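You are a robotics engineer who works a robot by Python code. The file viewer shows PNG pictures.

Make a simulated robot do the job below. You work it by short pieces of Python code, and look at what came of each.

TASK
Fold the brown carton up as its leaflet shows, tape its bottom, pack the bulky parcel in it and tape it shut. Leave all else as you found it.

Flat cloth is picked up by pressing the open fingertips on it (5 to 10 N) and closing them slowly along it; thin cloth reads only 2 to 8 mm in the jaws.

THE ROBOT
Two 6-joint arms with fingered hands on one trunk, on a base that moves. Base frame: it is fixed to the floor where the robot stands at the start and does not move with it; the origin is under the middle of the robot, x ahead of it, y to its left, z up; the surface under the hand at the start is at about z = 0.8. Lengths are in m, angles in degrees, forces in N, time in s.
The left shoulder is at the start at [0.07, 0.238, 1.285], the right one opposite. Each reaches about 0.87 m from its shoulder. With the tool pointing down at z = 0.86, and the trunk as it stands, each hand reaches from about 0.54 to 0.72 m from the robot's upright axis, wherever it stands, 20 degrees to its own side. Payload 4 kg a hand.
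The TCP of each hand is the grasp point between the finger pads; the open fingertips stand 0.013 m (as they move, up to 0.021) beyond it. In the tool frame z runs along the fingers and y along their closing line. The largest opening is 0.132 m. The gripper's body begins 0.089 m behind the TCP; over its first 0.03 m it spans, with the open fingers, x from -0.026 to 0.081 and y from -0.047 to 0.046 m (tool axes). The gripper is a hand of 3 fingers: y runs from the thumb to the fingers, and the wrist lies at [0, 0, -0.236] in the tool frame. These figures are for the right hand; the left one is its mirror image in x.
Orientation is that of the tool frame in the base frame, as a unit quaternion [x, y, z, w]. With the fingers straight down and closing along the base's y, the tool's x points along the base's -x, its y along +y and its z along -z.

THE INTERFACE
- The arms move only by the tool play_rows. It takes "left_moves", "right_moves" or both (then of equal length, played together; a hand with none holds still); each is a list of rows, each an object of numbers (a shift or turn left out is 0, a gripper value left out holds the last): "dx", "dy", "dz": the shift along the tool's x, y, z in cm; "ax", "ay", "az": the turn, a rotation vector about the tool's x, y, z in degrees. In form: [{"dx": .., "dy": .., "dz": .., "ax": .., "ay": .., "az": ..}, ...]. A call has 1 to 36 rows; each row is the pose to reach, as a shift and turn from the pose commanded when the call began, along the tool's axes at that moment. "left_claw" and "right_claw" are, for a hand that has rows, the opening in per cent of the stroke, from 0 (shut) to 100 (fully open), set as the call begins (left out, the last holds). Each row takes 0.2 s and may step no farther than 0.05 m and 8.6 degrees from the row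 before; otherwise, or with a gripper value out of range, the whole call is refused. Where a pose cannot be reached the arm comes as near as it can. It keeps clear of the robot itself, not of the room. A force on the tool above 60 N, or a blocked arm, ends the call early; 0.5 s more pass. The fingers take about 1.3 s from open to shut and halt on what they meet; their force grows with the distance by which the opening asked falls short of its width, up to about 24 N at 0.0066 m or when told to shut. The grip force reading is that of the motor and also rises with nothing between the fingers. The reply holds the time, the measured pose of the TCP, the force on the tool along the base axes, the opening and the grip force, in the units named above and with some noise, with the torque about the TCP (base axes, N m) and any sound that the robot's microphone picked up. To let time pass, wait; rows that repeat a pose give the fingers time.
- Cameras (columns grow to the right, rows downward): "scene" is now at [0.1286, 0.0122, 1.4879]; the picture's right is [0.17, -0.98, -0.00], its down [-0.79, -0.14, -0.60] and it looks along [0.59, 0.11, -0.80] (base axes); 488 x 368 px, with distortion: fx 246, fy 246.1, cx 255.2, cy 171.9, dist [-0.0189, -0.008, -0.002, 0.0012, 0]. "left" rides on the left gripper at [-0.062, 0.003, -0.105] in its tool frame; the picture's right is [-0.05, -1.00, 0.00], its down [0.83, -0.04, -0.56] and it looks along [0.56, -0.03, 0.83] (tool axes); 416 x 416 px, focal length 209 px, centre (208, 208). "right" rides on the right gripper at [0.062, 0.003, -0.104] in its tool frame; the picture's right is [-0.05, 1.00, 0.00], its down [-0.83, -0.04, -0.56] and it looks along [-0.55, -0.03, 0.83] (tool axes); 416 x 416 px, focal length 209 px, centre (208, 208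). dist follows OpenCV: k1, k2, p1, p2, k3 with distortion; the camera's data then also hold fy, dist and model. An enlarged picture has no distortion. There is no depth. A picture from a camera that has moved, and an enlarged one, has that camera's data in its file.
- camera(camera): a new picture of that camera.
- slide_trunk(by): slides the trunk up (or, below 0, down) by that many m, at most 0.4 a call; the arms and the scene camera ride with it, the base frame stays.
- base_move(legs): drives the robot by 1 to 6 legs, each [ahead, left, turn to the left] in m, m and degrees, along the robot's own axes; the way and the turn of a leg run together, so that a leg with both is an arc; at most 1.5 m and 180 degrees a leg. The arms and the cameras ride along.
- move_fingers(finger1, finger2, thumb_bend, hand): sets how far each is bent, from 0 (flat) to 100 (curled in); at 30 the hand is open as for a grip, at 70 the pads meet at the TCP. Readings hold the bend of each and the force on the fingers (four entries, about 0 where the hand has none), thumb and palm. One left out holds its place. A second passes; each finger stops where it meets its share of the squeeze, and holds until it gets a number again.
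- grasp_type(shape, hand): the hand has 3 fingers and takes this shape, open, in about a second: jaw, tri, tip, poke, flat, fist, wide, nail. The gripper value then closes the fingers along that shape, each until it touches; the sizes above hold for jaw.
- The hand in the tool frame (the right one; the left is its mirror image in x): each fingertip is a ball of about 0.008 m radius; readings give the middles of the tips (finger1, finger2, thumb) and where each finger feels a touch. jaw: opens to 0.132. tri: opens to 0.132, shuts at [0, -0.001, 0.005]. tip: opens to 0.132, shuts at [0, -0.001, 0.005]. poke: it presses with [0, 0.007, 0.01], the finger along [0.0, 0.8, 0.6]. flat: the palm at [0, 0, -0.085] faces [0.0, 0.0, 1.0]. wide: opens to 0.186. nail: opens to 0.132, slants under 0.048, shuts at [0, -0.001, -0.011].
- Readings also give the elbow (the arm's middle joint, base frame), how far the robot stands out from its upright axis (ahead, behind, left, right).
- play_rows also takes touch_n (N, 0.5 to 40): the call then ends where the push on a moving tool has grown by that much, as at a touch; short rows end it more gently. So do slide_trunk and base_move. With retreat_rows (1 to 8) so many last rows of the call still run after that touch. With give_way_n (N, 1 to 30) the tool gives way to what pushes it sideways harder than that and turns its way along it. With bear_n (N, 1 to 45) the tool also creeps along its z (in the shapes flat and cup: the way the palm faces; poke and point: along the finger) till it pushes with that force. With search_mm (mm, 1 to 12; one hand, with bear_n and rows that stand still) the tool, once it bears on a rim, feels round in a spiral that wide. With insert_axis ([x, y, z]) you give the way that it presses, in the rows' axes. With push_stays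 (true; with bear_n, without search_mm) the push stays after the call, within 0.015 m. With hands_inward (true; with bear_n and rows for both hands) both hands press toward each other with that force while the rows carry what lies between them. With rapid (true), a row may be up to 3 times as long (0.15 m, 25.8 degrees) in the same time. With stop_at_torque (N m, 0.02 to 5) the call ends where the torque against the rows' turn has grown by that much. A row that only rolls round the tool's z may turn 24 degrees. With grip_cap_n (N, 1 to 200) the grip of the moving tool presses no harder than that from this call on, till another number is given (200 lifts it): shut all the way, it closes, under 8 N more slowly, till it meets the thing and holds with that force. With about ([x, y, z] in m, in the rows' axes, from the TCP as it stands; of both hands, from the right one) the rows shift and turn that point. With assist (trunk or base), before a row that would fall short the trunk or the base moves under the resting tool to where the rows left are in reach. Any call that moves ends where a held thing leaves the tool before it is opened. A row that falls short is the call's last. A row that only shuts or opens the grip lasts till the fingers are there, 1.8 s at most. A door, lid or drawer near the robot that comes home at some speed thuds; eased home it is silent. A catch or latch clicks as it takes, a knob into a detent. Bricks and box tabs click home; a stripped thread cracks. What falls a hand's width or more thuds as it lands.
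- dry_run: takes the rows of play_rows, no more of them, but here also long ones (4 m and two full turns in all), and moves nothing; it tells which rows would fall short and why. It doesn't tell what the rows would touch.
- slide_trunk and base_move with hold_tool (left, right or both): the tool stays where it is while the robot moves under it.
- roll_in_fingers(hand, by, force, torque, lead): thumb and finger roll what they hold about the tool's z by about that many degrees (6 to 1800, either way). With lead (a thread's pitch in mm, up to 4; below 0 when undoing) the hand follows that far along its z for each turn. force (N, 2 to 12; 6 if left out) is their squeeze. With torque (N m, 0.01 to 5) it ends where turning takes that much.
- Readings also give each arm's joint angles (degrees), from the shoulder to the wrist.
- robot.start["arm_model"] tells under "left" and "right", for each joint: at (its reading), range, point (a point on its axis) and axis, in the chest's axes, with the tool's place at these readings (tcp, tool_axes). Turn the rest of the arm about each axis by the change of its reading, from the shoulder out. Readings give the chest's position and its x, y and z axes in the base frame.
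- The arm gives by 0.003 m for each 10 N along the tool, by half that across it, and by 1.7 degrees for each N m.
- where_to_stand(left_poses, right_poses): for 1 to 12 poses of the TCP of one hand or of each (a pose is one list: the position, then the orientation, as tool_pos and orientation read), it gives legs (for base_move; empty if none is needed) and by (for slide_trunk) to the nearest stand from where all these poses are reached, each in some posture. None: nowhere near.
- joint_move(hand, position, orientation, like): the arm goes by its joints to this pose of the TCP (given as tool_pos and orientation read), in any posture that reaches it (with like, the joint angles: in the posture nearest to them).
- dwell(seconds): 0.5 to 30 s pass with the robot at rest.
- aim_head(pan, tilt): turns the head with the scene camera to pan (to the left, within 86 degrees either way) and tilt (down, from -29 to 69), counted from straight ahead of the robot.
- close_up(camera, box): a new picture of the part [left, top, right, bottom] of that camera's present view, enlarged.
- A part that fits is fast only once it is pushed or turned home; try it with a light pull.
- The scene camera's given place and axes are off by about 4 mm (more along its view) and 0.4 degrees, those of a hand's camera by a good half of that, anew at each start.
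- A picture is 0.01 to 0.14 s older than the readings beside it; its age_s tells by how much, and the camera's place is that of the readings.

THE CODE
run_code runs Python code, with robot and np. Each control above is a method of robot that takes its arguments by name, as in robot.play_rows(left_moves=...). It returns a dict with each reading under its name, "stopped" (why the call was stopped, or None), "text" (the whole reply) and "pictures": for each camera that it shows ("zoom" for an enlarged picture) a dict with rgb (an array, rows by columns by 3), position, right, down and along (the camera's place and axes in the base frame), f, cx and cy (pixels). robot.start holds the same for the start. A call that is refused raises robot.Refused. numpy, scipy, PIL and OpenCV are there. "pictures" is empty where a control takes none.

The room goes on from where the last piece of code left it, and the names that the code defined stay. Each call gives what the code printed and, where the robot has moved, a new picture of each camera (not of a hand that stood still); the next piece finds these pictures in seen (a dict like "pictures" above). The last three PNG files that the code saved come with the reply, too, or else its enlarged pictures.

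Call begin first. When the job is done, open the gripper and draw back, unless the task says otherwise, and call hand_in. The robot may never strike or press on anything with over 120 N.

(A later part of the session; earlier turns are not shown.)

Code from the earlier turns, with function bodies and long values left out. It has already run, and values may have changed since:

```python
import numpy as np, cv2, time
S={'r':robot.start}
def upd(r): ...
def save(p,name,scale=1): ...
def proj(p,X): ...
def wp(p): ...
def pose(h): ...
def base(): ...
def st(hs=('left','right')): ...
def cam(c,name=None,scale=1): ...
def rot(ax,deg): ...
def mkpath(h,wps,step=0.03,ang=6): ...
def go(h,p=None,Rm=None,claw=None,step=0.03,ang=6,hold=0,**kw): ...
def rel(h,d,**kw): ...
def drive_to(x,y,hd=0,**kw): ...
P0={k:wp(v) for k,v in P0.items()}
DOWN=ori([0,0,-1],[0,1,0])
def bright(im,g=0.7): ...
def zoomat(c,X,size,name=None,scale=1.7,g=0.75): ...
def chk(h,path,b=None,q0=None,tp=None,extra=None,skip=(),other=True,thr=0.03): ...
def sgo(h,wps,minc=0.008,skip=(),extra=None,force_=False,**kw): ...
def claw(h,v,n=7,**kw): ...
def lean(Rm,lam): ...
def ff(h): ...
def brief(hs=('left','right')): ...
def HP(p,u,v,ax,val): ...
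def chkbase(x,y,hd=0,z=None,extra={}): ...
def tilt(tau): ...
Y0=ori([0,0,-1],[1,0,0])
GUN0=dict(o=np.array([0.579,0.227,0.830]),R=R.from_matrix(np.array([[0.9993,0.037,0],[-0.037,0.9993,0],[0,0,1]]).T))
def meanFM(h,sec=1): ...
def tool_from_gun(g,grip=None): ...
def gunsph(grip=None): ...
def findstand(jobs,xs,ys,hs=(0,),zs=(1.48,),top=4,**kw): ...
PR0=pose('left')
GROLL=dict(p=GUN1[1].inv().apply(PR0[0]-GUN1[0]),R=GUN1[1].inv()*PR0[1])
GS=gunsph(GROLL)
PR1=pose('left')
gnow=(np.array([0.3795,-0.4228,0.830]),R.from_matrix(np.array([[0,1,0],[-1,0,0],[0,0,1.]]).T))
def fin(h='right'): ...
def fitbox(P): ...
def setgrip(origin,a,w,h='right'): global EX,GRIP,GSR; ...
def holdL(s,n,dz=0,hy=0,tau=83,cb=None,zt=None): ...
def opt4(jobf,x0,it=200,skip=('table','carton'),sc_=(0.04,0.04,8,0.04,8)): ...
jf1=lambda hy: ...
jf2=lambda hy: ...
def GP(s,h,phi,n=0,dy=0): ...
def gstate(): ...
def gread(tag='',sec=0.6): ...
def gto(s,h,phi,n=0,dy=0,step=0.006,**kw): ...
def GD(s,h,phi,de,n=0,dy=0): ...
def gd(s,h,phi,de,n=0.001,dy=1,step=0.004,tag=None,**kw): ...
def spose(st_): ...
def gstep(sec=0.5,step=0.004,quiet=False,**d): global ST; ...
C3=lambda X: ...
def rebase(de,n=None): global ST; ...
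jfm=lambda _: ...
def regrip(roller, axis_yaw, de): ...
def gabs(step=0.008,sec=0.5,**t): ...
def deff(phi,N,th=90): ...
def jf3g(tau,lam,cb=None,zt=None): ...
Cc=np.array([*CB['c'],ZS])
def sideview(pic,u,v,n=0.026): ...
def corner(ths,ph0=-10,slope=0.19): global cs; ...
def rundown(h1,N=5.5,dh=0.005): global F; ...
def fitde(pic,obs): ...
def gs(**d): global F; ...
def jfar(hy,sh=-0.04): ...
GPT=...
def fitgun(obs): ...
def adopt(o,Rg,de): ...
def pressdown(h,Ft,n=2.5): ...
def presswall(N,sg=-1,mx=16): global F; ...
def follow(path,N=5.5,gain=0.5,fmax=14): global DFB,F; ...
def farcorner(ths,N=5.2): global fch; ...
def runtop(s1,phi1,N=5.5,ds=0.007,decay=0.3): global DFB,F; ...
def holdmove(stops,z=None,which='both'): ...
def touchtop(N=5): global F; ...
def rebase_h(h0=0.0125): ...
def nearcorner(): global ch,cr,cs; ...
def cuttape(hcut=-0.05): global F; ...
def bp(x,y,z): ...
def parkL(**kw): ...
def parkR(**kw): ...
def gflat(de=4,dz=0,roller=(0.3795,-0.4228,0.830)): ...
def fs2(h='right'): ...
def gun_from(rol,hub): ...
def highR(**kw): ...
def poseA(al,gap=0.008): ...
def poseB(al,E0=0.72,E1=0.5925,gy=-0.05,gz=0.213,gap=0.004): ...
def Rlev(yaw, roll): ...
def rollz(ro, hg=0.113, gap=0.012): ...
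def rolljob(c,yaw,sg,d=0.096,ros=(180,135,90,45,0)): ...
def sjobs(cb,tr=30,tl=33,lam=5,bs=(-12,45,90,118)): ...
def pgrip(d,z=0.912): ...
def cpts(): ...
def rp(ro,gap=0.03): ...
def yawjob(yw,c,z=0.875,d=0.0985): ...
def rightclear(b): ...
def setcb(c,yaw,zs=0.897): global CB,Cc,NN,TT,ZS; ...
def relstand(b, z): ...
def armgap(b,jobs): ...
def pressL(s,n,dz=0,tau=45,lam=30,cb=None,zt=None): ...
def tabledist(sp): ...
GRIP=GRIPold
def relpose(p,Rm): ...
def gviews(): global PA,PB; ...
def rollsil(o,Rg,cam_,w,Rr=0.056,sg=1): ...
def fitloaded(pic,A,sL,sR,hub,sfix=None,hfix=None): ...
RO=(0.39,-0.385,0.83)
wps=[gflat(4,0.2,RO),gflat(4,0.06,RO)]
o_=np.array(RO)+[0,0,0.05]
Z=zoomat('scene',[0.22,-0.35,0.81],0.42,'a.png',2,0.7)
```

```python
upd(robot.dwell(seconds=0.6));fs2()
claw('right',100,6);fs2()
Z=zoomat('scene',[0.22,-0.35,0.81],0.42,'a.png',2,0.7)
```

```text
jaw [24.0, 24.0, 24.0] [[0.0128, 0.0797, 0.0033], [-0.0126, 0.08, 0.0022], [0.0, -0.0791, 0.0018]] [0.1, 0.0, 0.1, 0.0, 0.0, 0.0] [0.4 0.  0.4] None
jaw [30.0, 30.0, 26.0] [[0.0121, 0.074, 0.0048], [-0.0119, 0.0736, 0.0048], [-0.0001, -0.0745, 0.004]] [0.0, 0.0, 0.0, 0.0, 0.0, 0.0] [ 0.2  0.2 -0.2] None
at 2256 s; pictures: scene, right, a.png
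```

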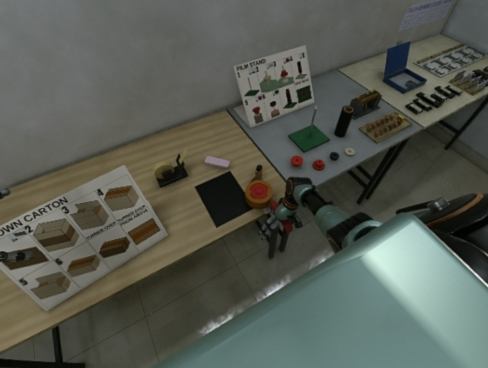

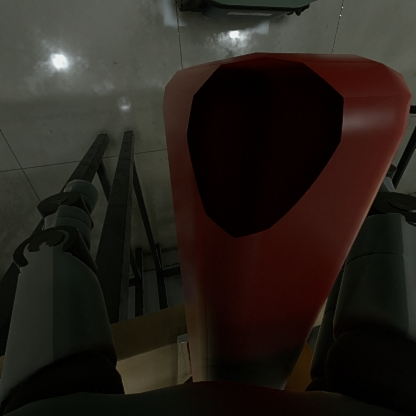

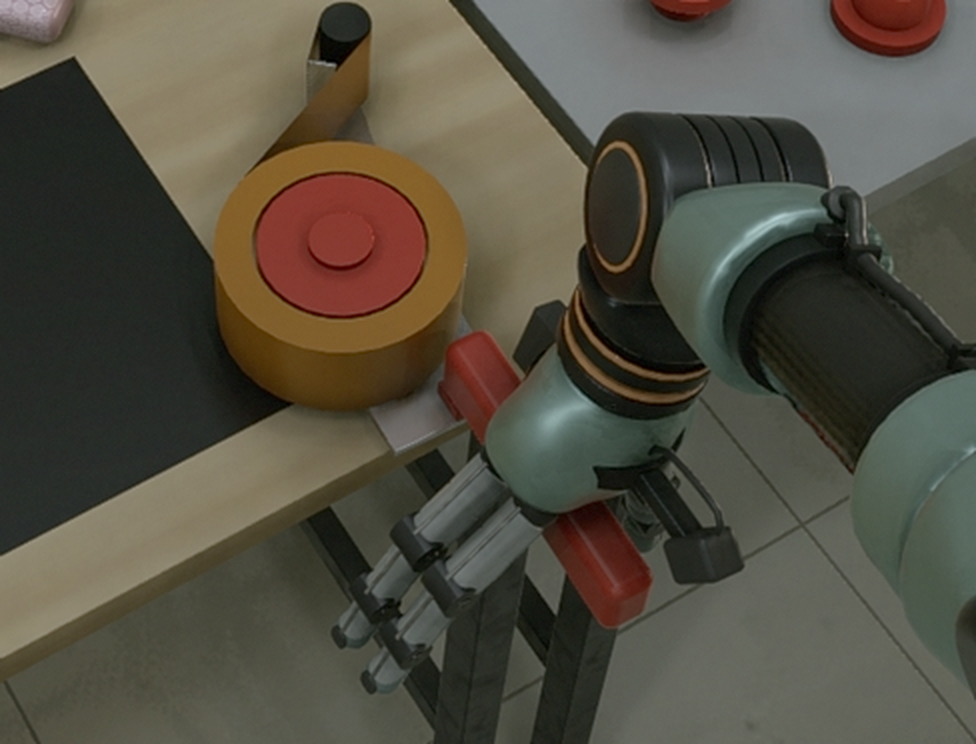

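```python
p,Rm=pose('right')
go('right',p+Rm.apply([0,0,-0.13]),Rm,step=0.005,touch_n=2.5);brief('right')
sgo('right',[([0.22,-0.335,1.04],lean(rot([0,0,1],-45)*DOWN,15)),(bp(0.56,-0.33,1.17),lean(tilt(15)*Y0,35))],step=0.025,claw=30)
upd(robot.slide_trunk(by=1.48-S['r']['chest position'][2]));highR();st()
Z=zoomat('scene',[0.27,-0.35,0.83],0.42,'a.png',2,0.7)
print(GROLL,GS.shape,PR0 if 'PR0' in globals() else None,PR1 if 'PR1' in globals() else None)
```

```text
2261.2  r [0.1577, -0.3569, 0.8845] F[-0.2, 0.3, -0.2] ff[0.0, 0.1, 0.0]   
t 2268.3 stopped None base [-0.283, 0.009, -0.4] chest z 1.4795
  left [0.2999, 0.3182, 1.1975] x [0.3, 0.86, -0.41] y [0.82, -0.01, 0.58] z [0.49, -0.51, -0.71] F [0.5, 0.2, -0.1] M [0.01, -0.01, 0.0] gap 0.1318 gf 0.0 ff [0.0, 0.0, 0.0, 0.0, 0.0, 0.1] J [15.0, 42.8, 0.0, 101.2, 71.9, -75.8, 0.4]
  right [0.332, -0.3361, 1.4014] x [-0.44, 0.87, 0.24] y [0.47, -0.0, 0.88] z [0.77, 0.5, -0.4] F [0.0, -0.9, -1.7] M [0.03, -0.01, -0.02] gap 0.0393 gf 0.0 ff [0.1, 0.0, 0.0, 0.1, 0.0, 0.0] J [23.3, 60.3, 0.0, 107.3, 86.0, -56.6, -1.6]
{'p': array([0.06224706, 0.10610737, 0.0065    ]), 'R': Rotation.from_matrix(array([[-2.40849493e-04,  9.99998538e-01,  1.69300988e-03],
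                            [ 9.99999405e-01,  2.39048430e-04,  1.06394469e-03],
                            [ 1.06353842e-03,  1.69326512e-03, -9.99998001e-01]]))} (19, 4) (array([0.6387784 , 0.33683789, 0.8365    ]), Rotation.from_matrix(array([[-0.03724123,  0.99930494,  0.00165248],
                            [ 0.99930574,  0.0372394 ,  0.00112586],
                            [ 0.00106354,  0.00169327, -0.999998  ]]))) (array([ 0.27359468, -0.36015581,  0.8368    ]), Rotation.from_matrix(array([[-9.99987881e-01,  2.98521854e-03, -3.91491442e-03],
                            [ 2.98201464e-03,  9.99995214e-01,  8.23965367e-04],
                            [ 3.91735540e-03,  8.12281049e-04, -9.99991997e-01]])))
at 2268 s; pictures: scene, right, left, a.png
```

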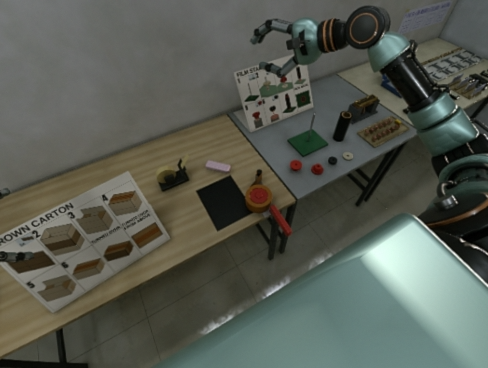

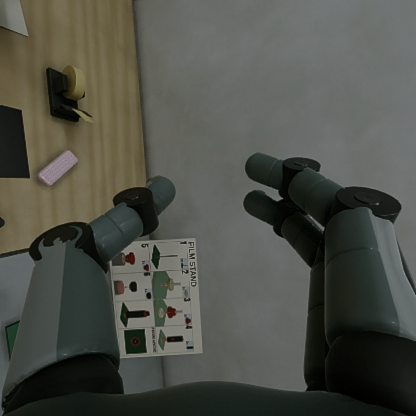

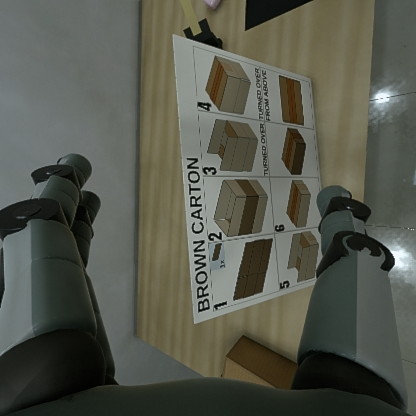

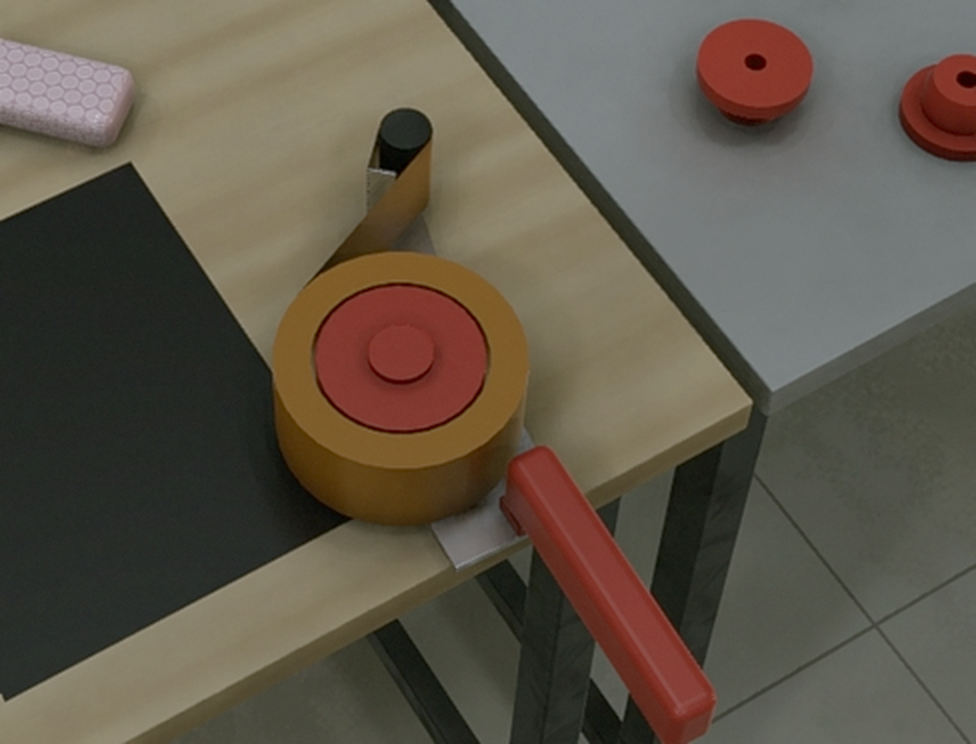

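```python
rol,hub=HP(Z,405,129,2,0.856),HP(Z,401,351,2,0.86);g3=gun_from(rol,hub);print(rol,hub,np.degrees(g3[1].as_rotvec()))
pR3=tool_from_gun(g3,GROLL);print(pR3[0])
tpo_=[[-0.012,0.074,0.005],[0.012,0.074,0.005],[0,-0.075,0.004]]
jobs=[('left',[pR3,(pR3[0]+[0,0,0.12],pR3[1])],[30,10,0,60,10,-80,85],tpo_,None)]
out=findstand(jobs,(-0.32,-0.28,-0.25),(-0.66,-0.6,-0.55),(0,),(1.42,1.45,1.48),top=3,skip=('table',))
b=out[0][1];print(chkbase(-0.3,b[1],0))
drive_to(-0.3,b[1],0);drive_to(b[0],b[1],0)
if abs(b[3]-S['r']['chest position'][2])>0.01: upd(robot.slide_trunk(by=b[3]-S['r']['chest position'][2]))
sgo('left',[([0.29,-0.31,1.03],lean(rot([0,0,1],-45)*DOWN,15)),(pR3[0]+[0,0,0.10],pR3[1])],claw=100,hold=2,step=0.025);st('left')
L=cam('left');L['scale']=2;save(bright(L['rgb'],0.6),'b.png',2)
print('hub',(proj(L,[*hub[:2],0.86])*2).round(),'roller',(proj(L,[*rol[:2],0.856])*2).round())
```

```text
[ 0.3869 -0.3752  0.856 ] [ 0.2848 -0.3116  0.86  ] [ 0.          0.         88.39791877]
[ 0.28257441 -0.31001073  0.8365    ]
20.5 [-0.25, -0.6, 0.0, 1.48] [[[30, 5, 0, 37, 5, -68, 84], [22, 7, 0, 72, 6, -94, 86]]]
18.4 [-0.28, -0.6, 0.0, 1.45] [[[36, 5, 0, 34, 4, -70, 84], [29, 6, 0, 67, 5, -97, 86]]]
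18.1 [-0.25, -0.66, 0.0, 1.48] [[[34, 11, 0, 30, 10, -65, 78], [23, 14, 0, 68, 13, -93, 83]]]
{}
t 2279.6 stopped None base [-0.25, -0.601, 0.1] chest z 1.4788
  left [0.2772, -0.312, 0.9375] x [-1.0, 0.03, -0.0] y [0.03, 1.0, -0.0] z [0.0, -0.0, -1.0] F [0.1, -0.5, -0.5] M [-0.0, 0.02, 0.01] gap 0.1318 gf 0.0 ff [0.0, 0.0, 0.0, 0.0, 0.0, 0.0] J [20.0, 6.6, 0.0, 72.5, 6.2, -92.3, 86.6]
hub [[417. 289.]] roller [[631. -37.]]
at 2280 s; pictures: scene, right, left, b.png
```

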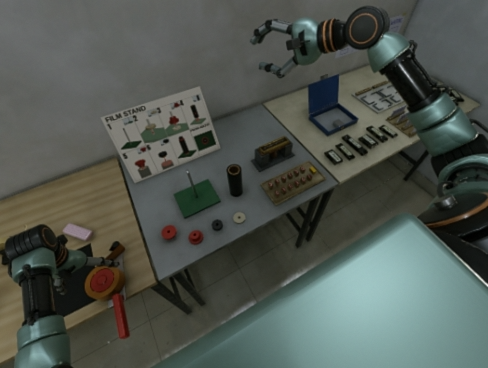

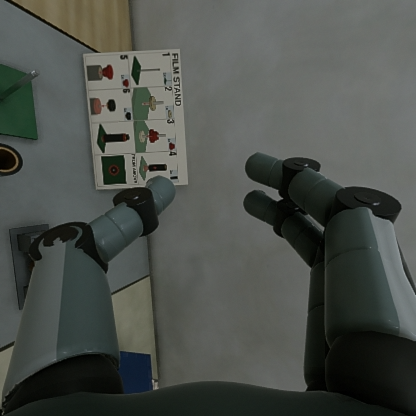

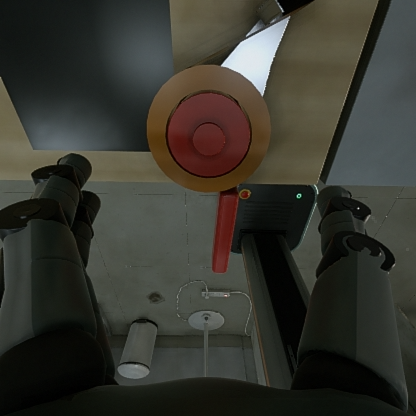

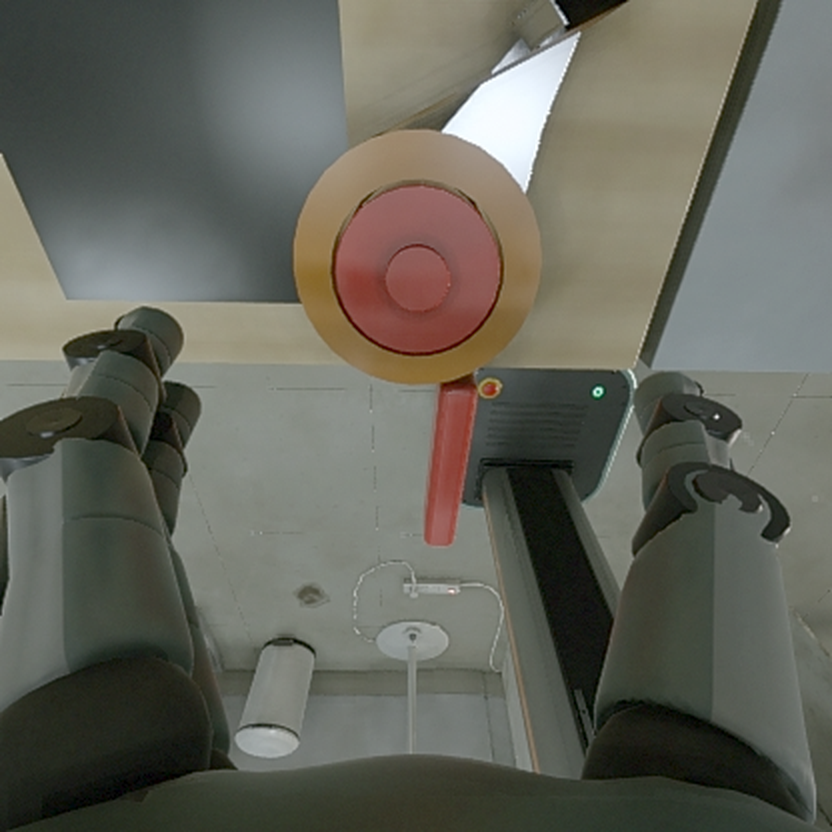

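```python
hubL=HP(L,418,278,2,0.86);print(hubL)
hc_=0.7*hubL+0.3*hub;pg3=np.array([hc_[0]-0.001,hc_[1]+0.0005,0.8365]);Rg3=pR3[1]
go('left',pg3+[0,0,0.045],Rg3,step=0.01,hold=2);brief('left')
go('left',pg3,Rg3,step=0.004,touch_n=2.5);brief('left')
go('left',pg3,Rg3,step=0.002,hold=1);brief('left')
claw('left',80,4,grip_cap_n=6);brief('left');fin('left')
claw('left',0,5,grip_cap_n=200);brief('left');fin('left')
La=cam('left')
go('left',pg3+[0.002,0,0.015],Rg3,step=0.003,hold=1);brief('left');print(meanFM('left',1));fin('left')
Lb=cam('left');save(np.hstack([bright(x['rgb'],0.6) for x in (La,Lb)]),'a.png',1.5)
```

```text
[ 0.2897 -0.3118  0.86  ]
2281.3  l [0.2878, -0.3109, 0.8823] F[0.2, 0.2, -0.4] ff[0.0, 0.0, 0.0]   
2284.1  l [0.2893, -0.3108, 0.8351] F[-0.9, 0.2, -0.3] ff[0.1, 0.1, 0.0]   
2284.9  l [0.2861, -0.3119, 0.8371] F[-0.5, -0.3, 0.3] ff[0.1, 0.0, 0.0]   
2286.6  l [0.286, -0.3122, 0.837] F[-0.2, -1.1, -0.7] ff[0.0, 0.0, 0.9]   
    [0.0, 0.0, 0.0, 0.0, 0.9, 0.0] [[-0.013, 0.0612, 0.0052], [0.0123, 0.061, 0.0047], [0.0004, -0.0624, 0.0042]] [None, None, [-0.0003, -0.0543, 0.004]]
2288.0  l [0.2857, -0.3121, 0.8368] F[-0.1, -0.9, -0.5] ff[12.9, 11.7, 25.8]   
    [12.9, 11.7, 0.1, 0.0, 25.8, 0.0] [[-0.012, 0.0565, 0.005], [0.012, 0.0572, 0.0056], [-0.0005, -0.0597, 0.0036]] [[-0.0115, 0.051, 0.0047], [0.0084, 0.0522, 0.0048], [0.0006, -0.053, 0.0036]]
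2289.5  l [0.2905, -0.3089, 0.853] F[-0.7, -0.0, -3.4] ff[13.1, 12.0, 25.5]   
(array([ 0.12, -0.36, -3.88]), array([ 0.039, -0.061,  0.   ]))
    [13.2, 11.9, 0.0, 0.1, 25.5, 0.0] [[-0.012, 0.0565, 0.005], [0.012, 0.0572, 0.0056], [-0.0005, -0.0597, 0.0036]] [[-0.0106, 0.0529, 0.0052], [0.0094, 0.0521, 0.0052], [0.0008, -0.0535, 0.0025]]
at 2291 s; pictures: scene, left, a.png
```

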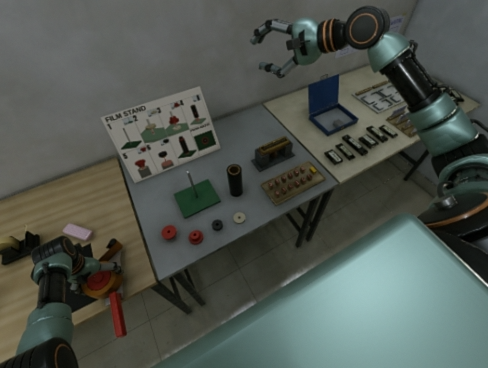

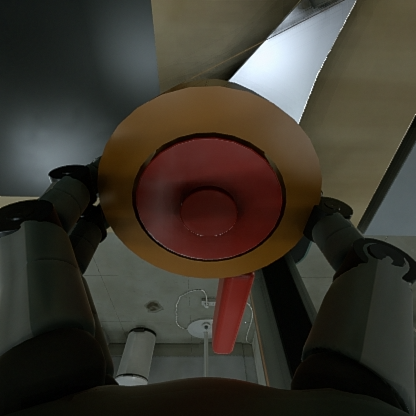

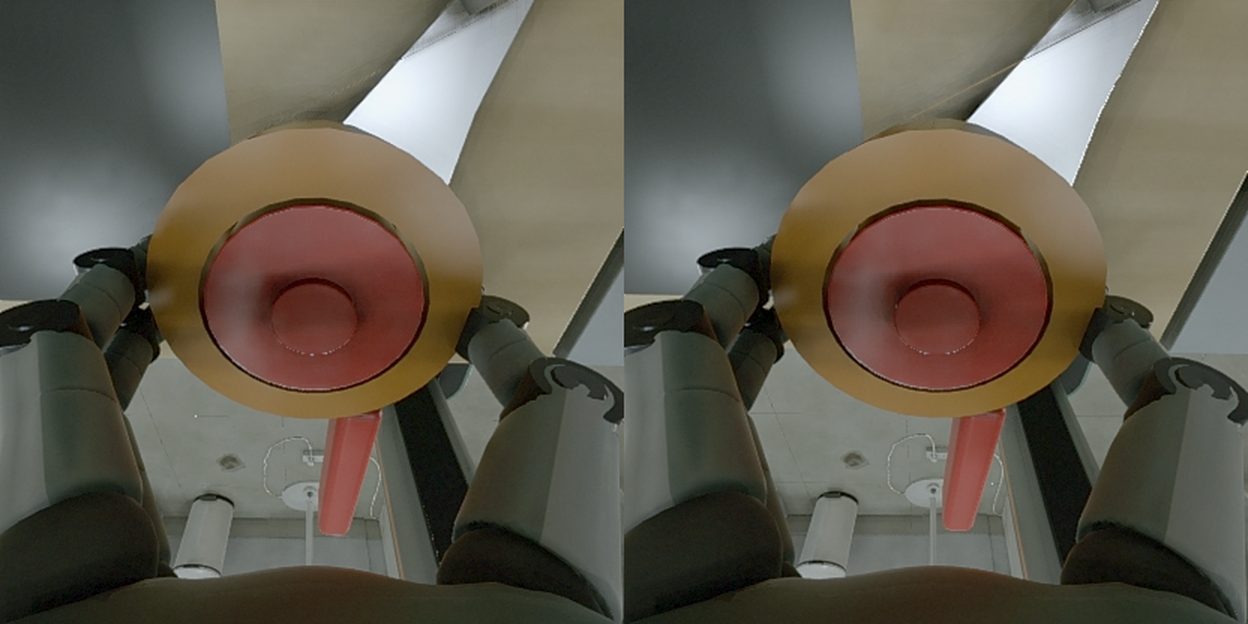

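```python
go('left',pg3+[0.005,0,0.13],Rg3,step=0.008);brief('left')
Rh=PR0[1]
sgo('left',[([0.30,-0.29,1.0],rot([0,0,1],-45)*Rg3),([0.30,-0.25,1.04],Rh)],extra=GS,step=0.015,ang=4);st('left');fin('left')
jobs=[('left',[(PR0[0]+[0,0,0.30],lean(Rh,12)),(PR0[0]+[0,0,0.2],Rh),(PR0[0]+[0,0,0.09],Rh),(PR0[0],Rh)],[30,20,0,70,20,-90,0],tpo_,GS)]
out=findstand(jobs,(0.04,0.07,0.09,0.11),(-0.11,-0.076,-0.03,0.02),(0,),(1.40,1.436,1.48),top=8,skip=('table',))
```

```text
2293.9  l [0.2911, -0.3124, 0.967] F[0.1, -0.0, -4.3] ff[13.3, 11.7, 25.4]   
t 2299.5 stopped None base [-0.25, -0.601, 0.1] chest z 1.4796
  left [0.2999, -0.2502, 1.039] x [-0.04, 1.0, -0.0] y [1.0, 0.04, -0.0] z [-0.0, -0.0, -1.0] F [-0.2, 0.4, -3.6] M [-0.06, -0.05, 0.0] gap 0.0978 gf 24.3 ff [13.4, 11.8, 0.0, 0.0, 25.5, 0.0] J [26.6, 16.1, 0.0, 79.1, 15.1, -105.9, -0.6]
    [13.4, 11.8, 0.0, 0.0, 25.5, 0.0] [[-0.012, 0.0565, 0.005], [0.012, 0.0572, 0.0056], [-0.0005, -0.0597, 0.0036]] [[-0.0111, 0.052, 0.0044], [0.009, 0.052, 0.0048], [0.0, -0.0525, 0.0035]]
7.5 [0.11, -0.11, 0.0, 1.436] [[[25, 42, 0, 97, 43, -107, 7], [33, 21, 0, 36, 18, -71, -15]]]
5.4 [0.11, -0.03, 0.0, 1.48] [[[21, 27, 0, 102, 28, -110, 8], [33, 12, 0, 30, 11, -64, -9]]]
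4.0 [0.11, -0.076, 0.0, 1.436] [[[25, 36, 0, 100, 38, -111, 9], [29, 18, 0, 43, 16, -74, -11]]]
3.8 [0.09, -0.076, 0.0, 1.436] [[[29, 33, 0, 95, 34, -111, 5], [37, 17, 0, 31, 14, -70, -13]]]
2.3 [0.11, -0.11, 0.0, 1.4] [[[29, 42, 0, 98, 44, -112, 8], [29, 22, 0, 49, 20, -80, -12]]]
2.1 [0.09, -0.11, 0.0, 1.4] [[[33, 38, 0, 93, 39, -113, 4], [35, 21, 0, 39, 17, -77, -14]]]
1.3 [0.11, 0.02, 0.0, 1.48] [[[21, 17, 0, 105, 18, -114, 7], [30, 8, 0, 38, 7, -68, -4]]]
0.0 [0.09, -0.03, 0.0, 1.436] [[[29, 25, 0, 99, 27, -115, 7], [32, 13, 0, 40, 11, -74, -8]]]
at 2300 s; pictures: scene, left
```

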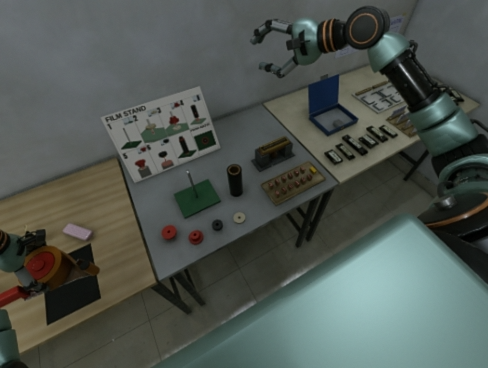

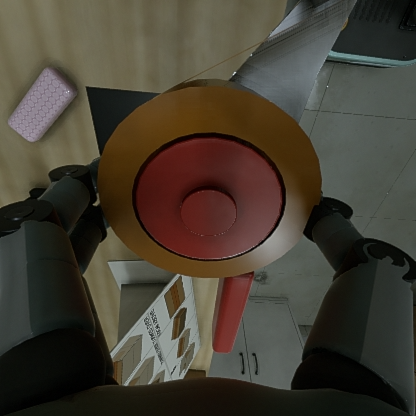

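```python
EX={'left':GS}
sgo('left',[(bp(0.555,0.38,1.10),lean(Rh,8)),(bp(0.56,0.41,1.17),lean(Rh,16))],extra=GS,step=0.015,ang=4);st('left');fin('left')
c=chkbase(-0.25,-0.076,0,extra=EX);print(c);assert not c
drive_to(-0.25,-0.076,0);brief('left')
c=chkbase(0.11,-0.076,0,extra=EX);print(c);assert all(v>0.03 for v in c.values())
drive_to(0.11,-0.076,0);st()
upd(robot.aim_head(pan=35,tilt=55))
```

```text
t 2302.1 stopped None base [-0.25, -0.601, 0.1] chest z 1.4807
  left [0.3084, -0.1892, 1.1718] x [-0.04, 1.0, -0.01] y [0.96, 0.04, 0.28] z [0.28, 0.0, -0.96] F [-0.4, -0.2, -4.2] M [-0.04, 0.01, 0.0] gap 0.0978 gf 23.7 ff [12.7, 11.6, 0.0, 0.0, 25.7, 0.0] J [24.5, 35.1, 0.0, 99.3, 35.9, -105.5, 7.5]
    [12.7, 11.6, 0.0, 0.0, 25.7, 0.0] [[-0.012, 0.0565, 0.005], [0.012, 0.0572, 0.0056], [-0.0005, -0.0597, 0.0036]] [[-0.0114, 0.0517, 0.0045], [0.0085, 0.052, 0.0043], [0.0006, -0.0523, 0.003]]
{}
2305.8  l [0.3108, 0.3344, 1.171] F[0.5, 0.2, -5.4] ff[12.7, 11.6, 25.7]   
{}
t 2308.9 stopped None base [0.107, -0.073, -0.1] chest z 1.4792
  left [0.6634, 0.3407, 1.1709] x [-0.04, 1.0, -0.01] y [0.96, 0.04, 0.28] z [0.28, 0.0, -0.96] F [-1.0, 0.4, -4.7] M [-0.03, -0.03, -0.01] gap 0.0978 gf 23.3 ff [12.7, 11.6, 0.1, 0.1, 25.7, 0.0] J [24.4, 35.0, 0.0, 99.4, 35.8, -105.6, 7.5]
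  right [0.7248, -0.4095, 1.4012] x [-0.45, 0.86, 0.24] y [0.47, -0.0, 0.88] z [0.76, 0.51, -0.4] F [0.4, -0.4, -0.4] M [-0.03, 0.0, -0.01] gap 0.0393 gf 0.1 ff [0.1, 0.0, 0.1, 0.0, 0.0, 0.1] J [23.3, 60.3, 0.0, 107.3, 85.9, -56.5, -1.6]
at 2311 s; pictures: scene, right, left
```

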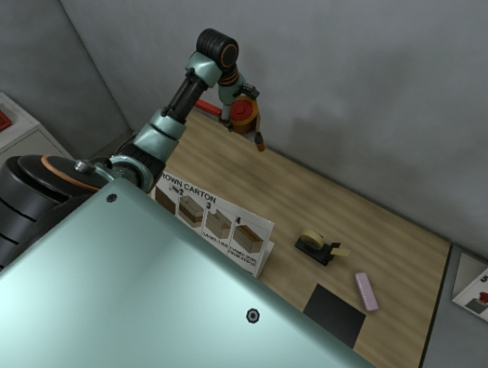

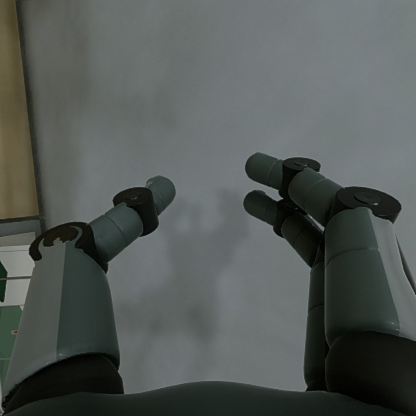

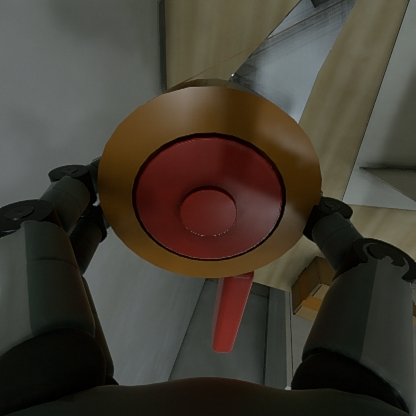

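```python
sgo('left',[(PR0[0]+[0.005,0,0.22],lean(Rh,5))],extra=GS,step=0.015,ang=4);brief('left')
print(chkbase(*base(),1.436,extra=EX))
upd(robot.slide_trunk(by=1.436-S['r']['chest position'][2]));brief('left')
print(chk('left',mkpath('left',[(PR0[0]+[0,0,0.1],Rh),(PR0[0],Rh)],0.02,8),extra=GS,thr=0.08))
sgo('left',[(PR0[0]+[0,0,0.1],Rh),(PR0[0]+[0,0,0.012],Rh)],extra=GS,step=0.012,ang=4,skip=('table',),hold=1);brief('left')
for k in range(10):
    rel('left',[0,0,-0.002],step=0.001,hold=1);Fm,_=meanFM('left',0.5);print(pose('left')[0].round(4),Fm)
    if Fm[2]>-0.8: break
```

```text
2312.9  l [0.6438, 0.3367, 1.0552] F[0.4, 0.7, -4.3] ff[12.9, 11.7, 25.2]   
{}
2314.1  l [0.644, 0.3377, 1.0114] F[0.5, -0.0, -4.4] ff[12.9, 11.7, 25.2]   
{'err': np.float64(0.0), 'marg': np.float64(15.2), 'q': [29.0, 17.0, 0.0, 43.0, 15.0, -74.0, -11.0], 'near': {'leaflet': 0.027, 'table': -0.003}}
near {'leaflet': 0.029, 'table': 0.009}
2317.4  l [0.639, 0.3358, 0.849] F[-0.0, 0.4, -4.7] ff[12.9, 11.5, 24.6]   
[0.6384 0.3362 0.8463] [ 0.    0.05 -4.21]
[0.6382 0.336  0.8425] [-0.05 -0.38 -3.99]
[0.6392 0.3365 0.8423] [ 0.36  0.17 -3.66]
[0.6401 0.3374 0.8397] [-0.12  0.17 -4.14]
[0.639  0.3373 0.839 ] [ 0.19 -0.46 -2.56]
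[0.6394 0.3367 0.8384] [-0.05  0.71  1.91]
at 2325 s; pictures: scene, right, left
```

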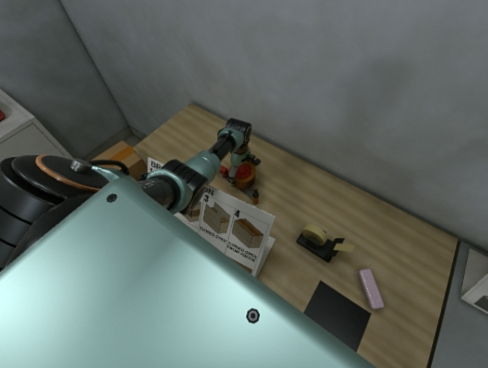

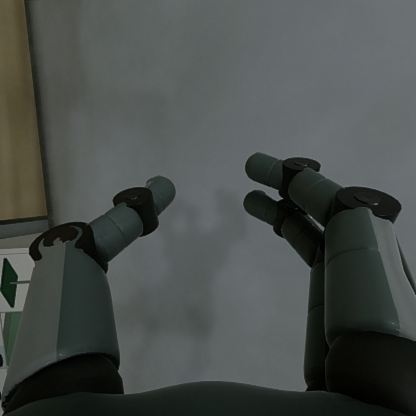

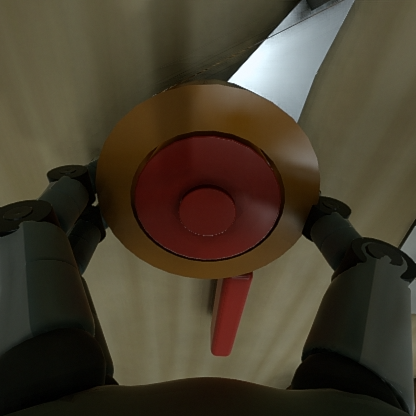

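```python
claw('left',100,6);brief('left');fin('left')
p,Rm=pose('left')
go('left',p+[0,0,0.05],Rh,step=0.005,hold=1);brief('left')
sgo('left',[(PR0[0]+[0,0,0.17],Rh)],step=0.015,hold=1);brief('left')
L=cam('left');L['scale']=2;save(bright(L['rgb'],0.6),'b.png',2)
print('hub',(proj(L,[0.637,0.335,0.86])*2).round(),'roller',(proj(L,[0.579,0.227,0.856])*2).round(),'handle end',(proj(L,GUN0['o']+GUN0['R'].apply([0.0356,0.29,0.01]))*2).round())
```

```text
2328.4  l [0.639, 0.3369, 0.8384] F[0.3, -1.0, -0.6] ff[0.0, 0.1, 0.1]   
    [0.0, 0.1, 0.0, 0.0, 0.1, 0.0] [[-0.012, 0.0738, 0.0046], [0.0125, 0.0736, 0.0051], [0.0002, -0.0746, 0.004]] None
2330.9  l [0.6393, 0.335, 0.8865] F[-0.9, -0.7, -0.1] ff[0.1, 0.1, 0.0]   
2333.3  l [0.6395, 0.3371, 1.0086] F[0.7, 0.8, 0.7] ff[0.0, 0.1, 0.0]   
hub [[420. 261.]] roller [[571.  24.]] handle end [[437. 478.]]
at 2333 s; pictures: scene, left, b.png
```

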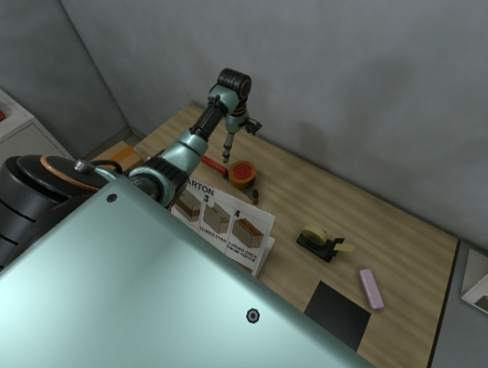

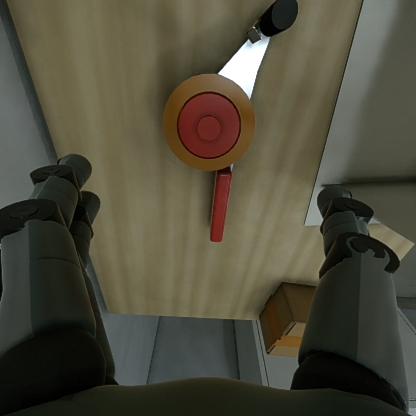

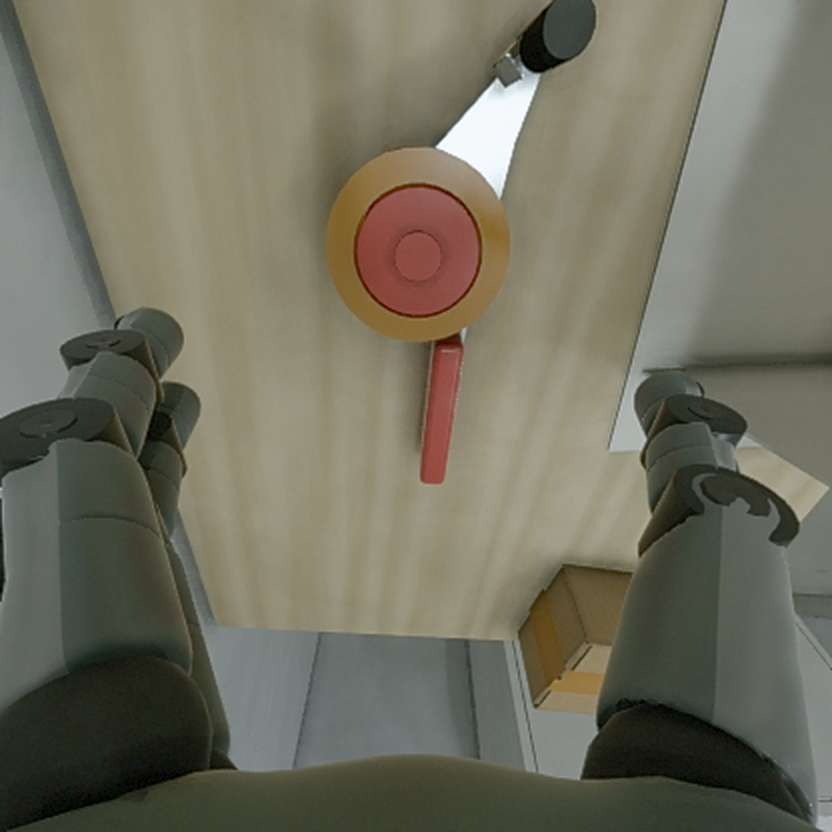

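```python
upd(robot.slide_trunk(by=1.48-S['r']['chest position'][2]))
sgo('left',[(bp(0.56,0.41,1.17),lean(Rh,16)),(bp(0.58,0.34,1.24),lean(tilt(-30)*Y0,38))],step=0.02);brief('left')
c=chkbase(-0.33,-0.073,0);print(c);assert not c
drive_to(-0.33,-0.073,0);drive_to(-0.33,0.15,0)
sgo('left',[(bp(0.55,0.42,1.40),lean(tilt(-30)*Y0,62))],step=0.03);st()
upd(robot.aim_head(pan=0,tilt=40))
now=cam('scene');now['scale']=2;save(bright(now['rgb'],0.75),'a.png',2)
P0=wp(robot.start['pictures']['scene']);P0['scale']=2;save(bright(P0['rgb'],0.75),'b.png',2)
```

```text
2337.6  l [0.687, 0.2658, 1.2415] F[0.2, -0.4, 0.2] ff[0.1, 0.1, 0.0]   
{}
DRY left hand would fall short: row 3, 4 (row 3: the arm can't take that pose from this posture; short by 0.047 m and 6.0 degrees; the last pose is in reach with the trunk moved by -0.2 m; with assist the robot looks for a place from which the rows are in reach)
{'err': np.float64(0.0552), 'marg': np.float64(37.5), 'q': [6.0, 88.0, 0.0, 103.0, 112.0, -37.0, -12.0], 'near': {}}
Traceback (most recent call last):
  File "code363", line 5, in <module>
    sgo('left',[(bp(0.55,0.42,1.40),lean(tilt(-30)*Y0,62))],step=0.03);st()
    ~~~^^^^^^^^^^^^^^^^^^^^^^^^^^^^^^^^^^^^^^^^^^^^^^^^^^^^^^^^^^^^^^^
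  File "code20", line 59, in sgo
    if not force_ and (bad or not ok(h,wps)): print(c); raise RuntimeError('not safe / reachable')
                                                        ^^^^^^^^^^^^^^^^^^^^^^^^^^^^^^^^^^^^^^^^^^
RuntimeError: not safe / reachable
at 2343 s; pictures: scene, right, left
```

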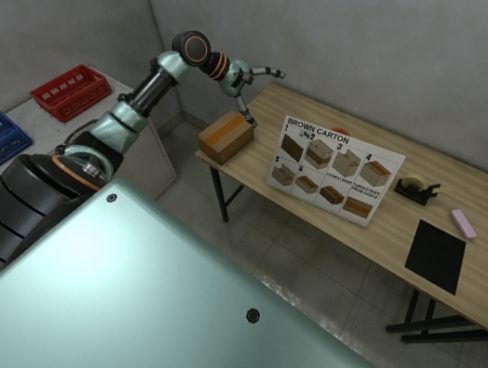

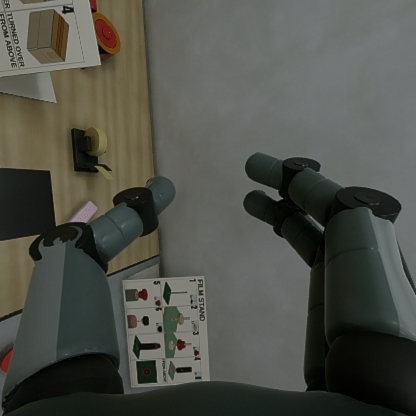

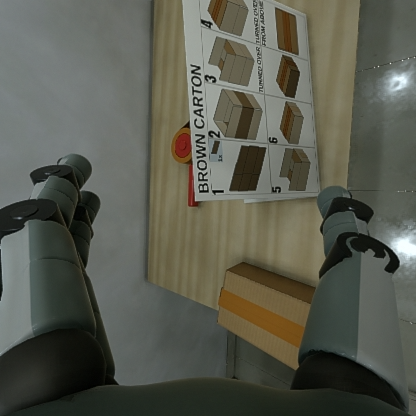

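```python
sgo('left',[(bp(0.62,0.34,1.40),rot([0,0,1],base()[2])*lean(tilt(-30)*Y0,62))],step=0.03);st()
upd(robot.aim_head(pan=0,tilt=42))
now=cam('scene');now['scale']=2;save(bright(now['rgb'],0.75),'a.png',2)
P0=wp(robot.start['pictures']['scene']);P0['scale']=2;save(bright(P0['rgb'],0.75),'b.png',2)
Z=zoomat('scene',Cc+[0,0,-0.04],0.34,'c.png',2,0.7)
```

```text
t 2344.8 stopped None base [-0.333, 0.146, 0.1] chest z 1.4781
  left [0.2872, 0.4856, 1.4017] x [0.44, 0.87, -0.24] y [0.47, 0.0, 0.88] z [0.76, -0.5, -0.41] F [0.8, 0.1, 1.0] M [-0.02, 0.01, -0.01] gap 0.1316 gf 0.0 ff [0.0, 0.0, 0.0, 0.0, 0.0, 0.1] J [25.2, 57.9, 0.0, 106.5, 83.9, -59.1, -1.5]
  right [0.283, -0.1939, 1.3999] x [-0.45, 0.86, 0.24] y [0.47, -0.0, 0.88] z [0.76, 0.51, -0.4] F [0.6, 0.7, -0.3] M [-0.02, -0.0, -0.01] gap 0.0393 gf 0.0 ff [0.0, 0.0, 0.0, 0.0, 0.0, 0.0] J [23.4, 60.1, 0.0, 107.3, 85.7, -56.7, -1.6]
at 2346 s; pictures: scene, left, a.png, b.png, c.png
```

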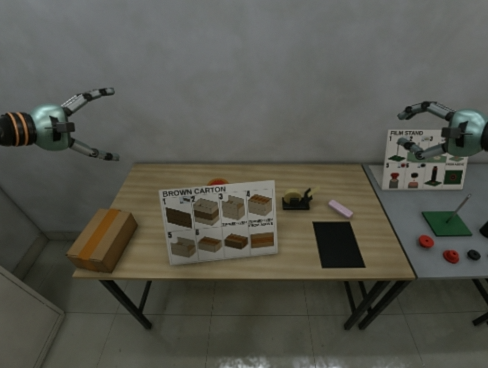

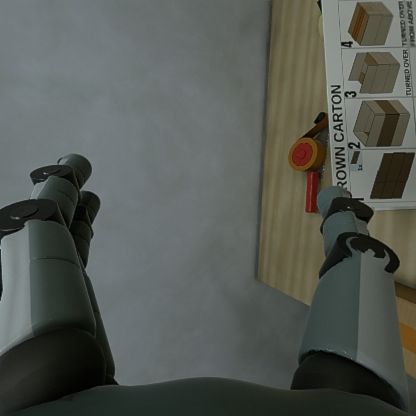

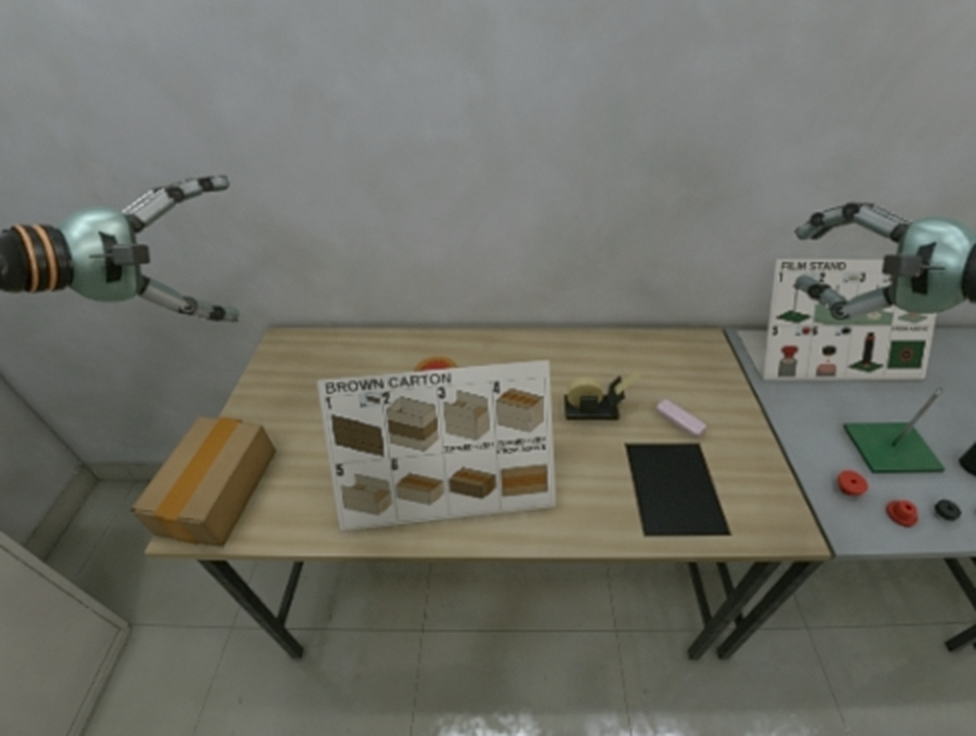

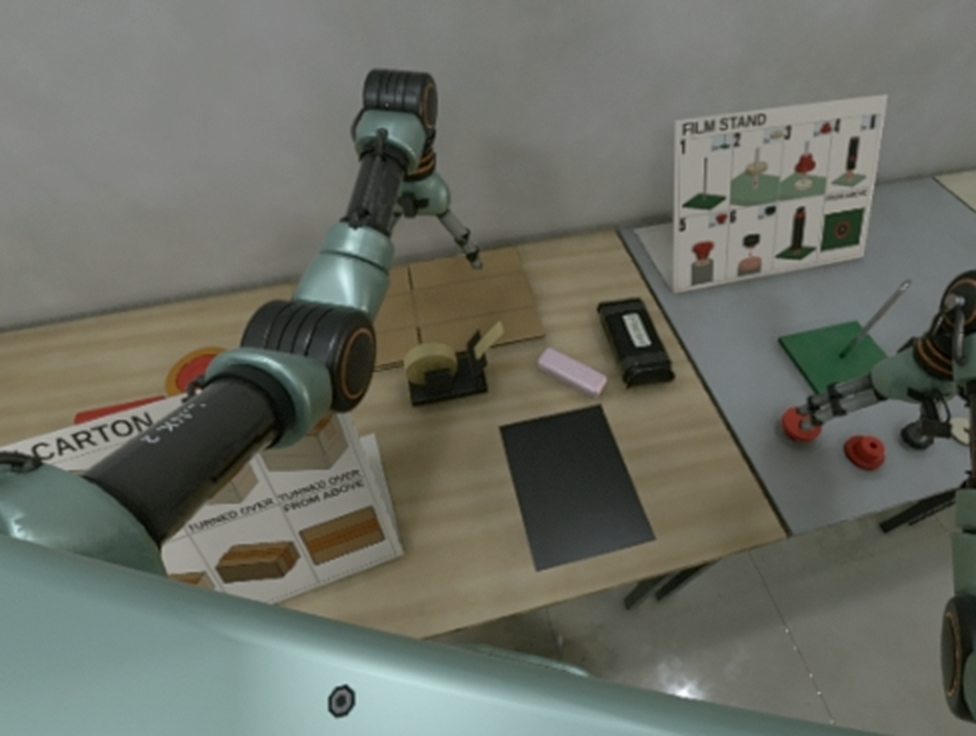

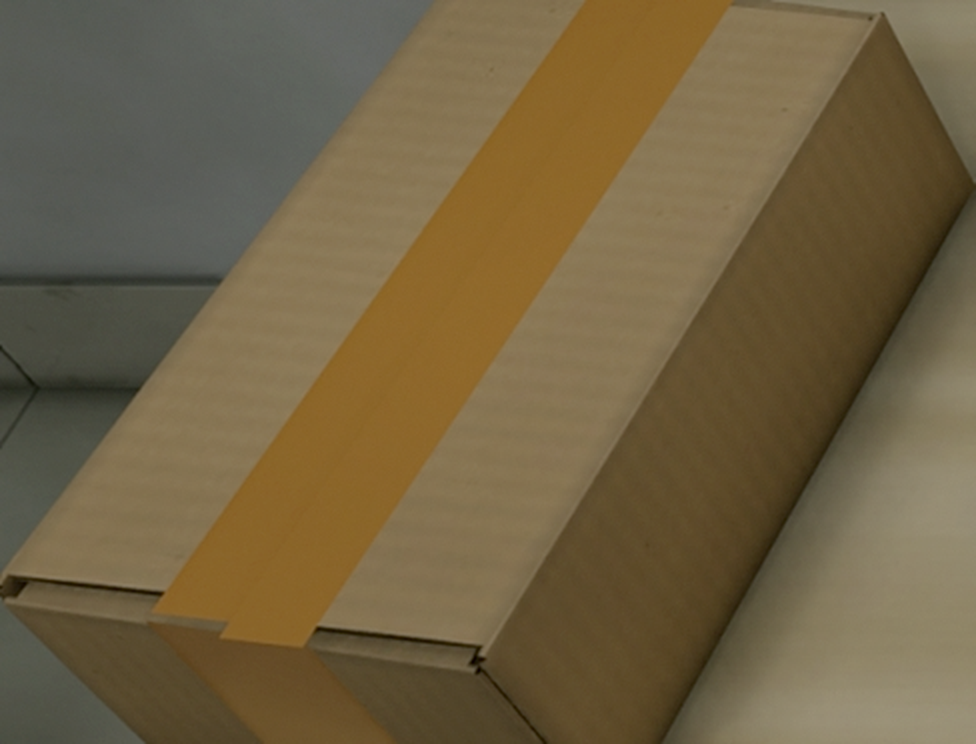

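```python
for nm,a,b_,z in (('case',(572,368),(681,415),0.822),('dispenser corner',(412,405),(565,420),0.802),('leaflet foot',(404,554),(556,507),0.803),('red spool',(864,448),(902,509),0.825),('green plate',(778,338),(843,424),0.805)):
    p0_,p1_=HP(P0,*a,2,z),HP(now,*b_,2,z);print(nm,p0_[:2],p1_[:2],round(float(np.linalg.norm(p0_-p1_)),3))
print('gun hub at start',HP(P0,205,372,2,0.86)[:2])
claw('right',100,6);upd(robot.dwell(seconds=3));st()
upd(robot.aim_head(pan=35,tilt=42))
Z=zoomat('scene',Cc+[0,0,-0.04],0.4,'c.png',2,0.7)
```

```text
case [ 0.538 -0.243] [ 0.5316 -0.2422] 0.006
dispenser corner [0.5423 0.0213] [0.5329 0.0221] 0.009
leaflet foot [0.3177 0.0588] [0.3111 0.0573] 0.007
red spool [ 0.2987 -0.6153] [ 0.2903 -0.6161] 0.008
green plate [ 0.5235 -0.6198] [ 0.5178 -0.6191] 0.006
gun hub at start [0.6392 0.3224]
t 2351.6 stopped None base [-0.333, 0.146, 0.1] chest z 1.4781
  left [0.2874, 0.4857, 1.4014] x [0.44, 0.87, -0.24] y [0.47, 0.0, 0.88] z [0.76, -0.5, -0.41] F [-0.1, 0.0, -0.6] M [0.02, 0.01, 0.02] gap 0.1316 gf 0.1 ff [0.0, 0.0, 0.1, 0.0, 0.1, 0.0] J [25.1, 57.9, 0.0, 106.6, 83.9, -59.0, -1.4]
  right [0.2832, -0.1939, 1.3999] x [-0.45, 0.86, 0.24] y [0.47, -0.0, 0.88] z [0.76, 0.51, -0.4] F [-0.5, 0.0, 0.4] M [0.01, -0.0, -0.02] gap 0.1309 gf 0.2 ff [0.1, 0.0, 0.1, 0.0, 0.0, 0.0] J [23.4, 60.1, 0.0, 107.3, 85.7, -56.7, -1.6]
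at 2353 s; pictures: scene, right, c.png
```

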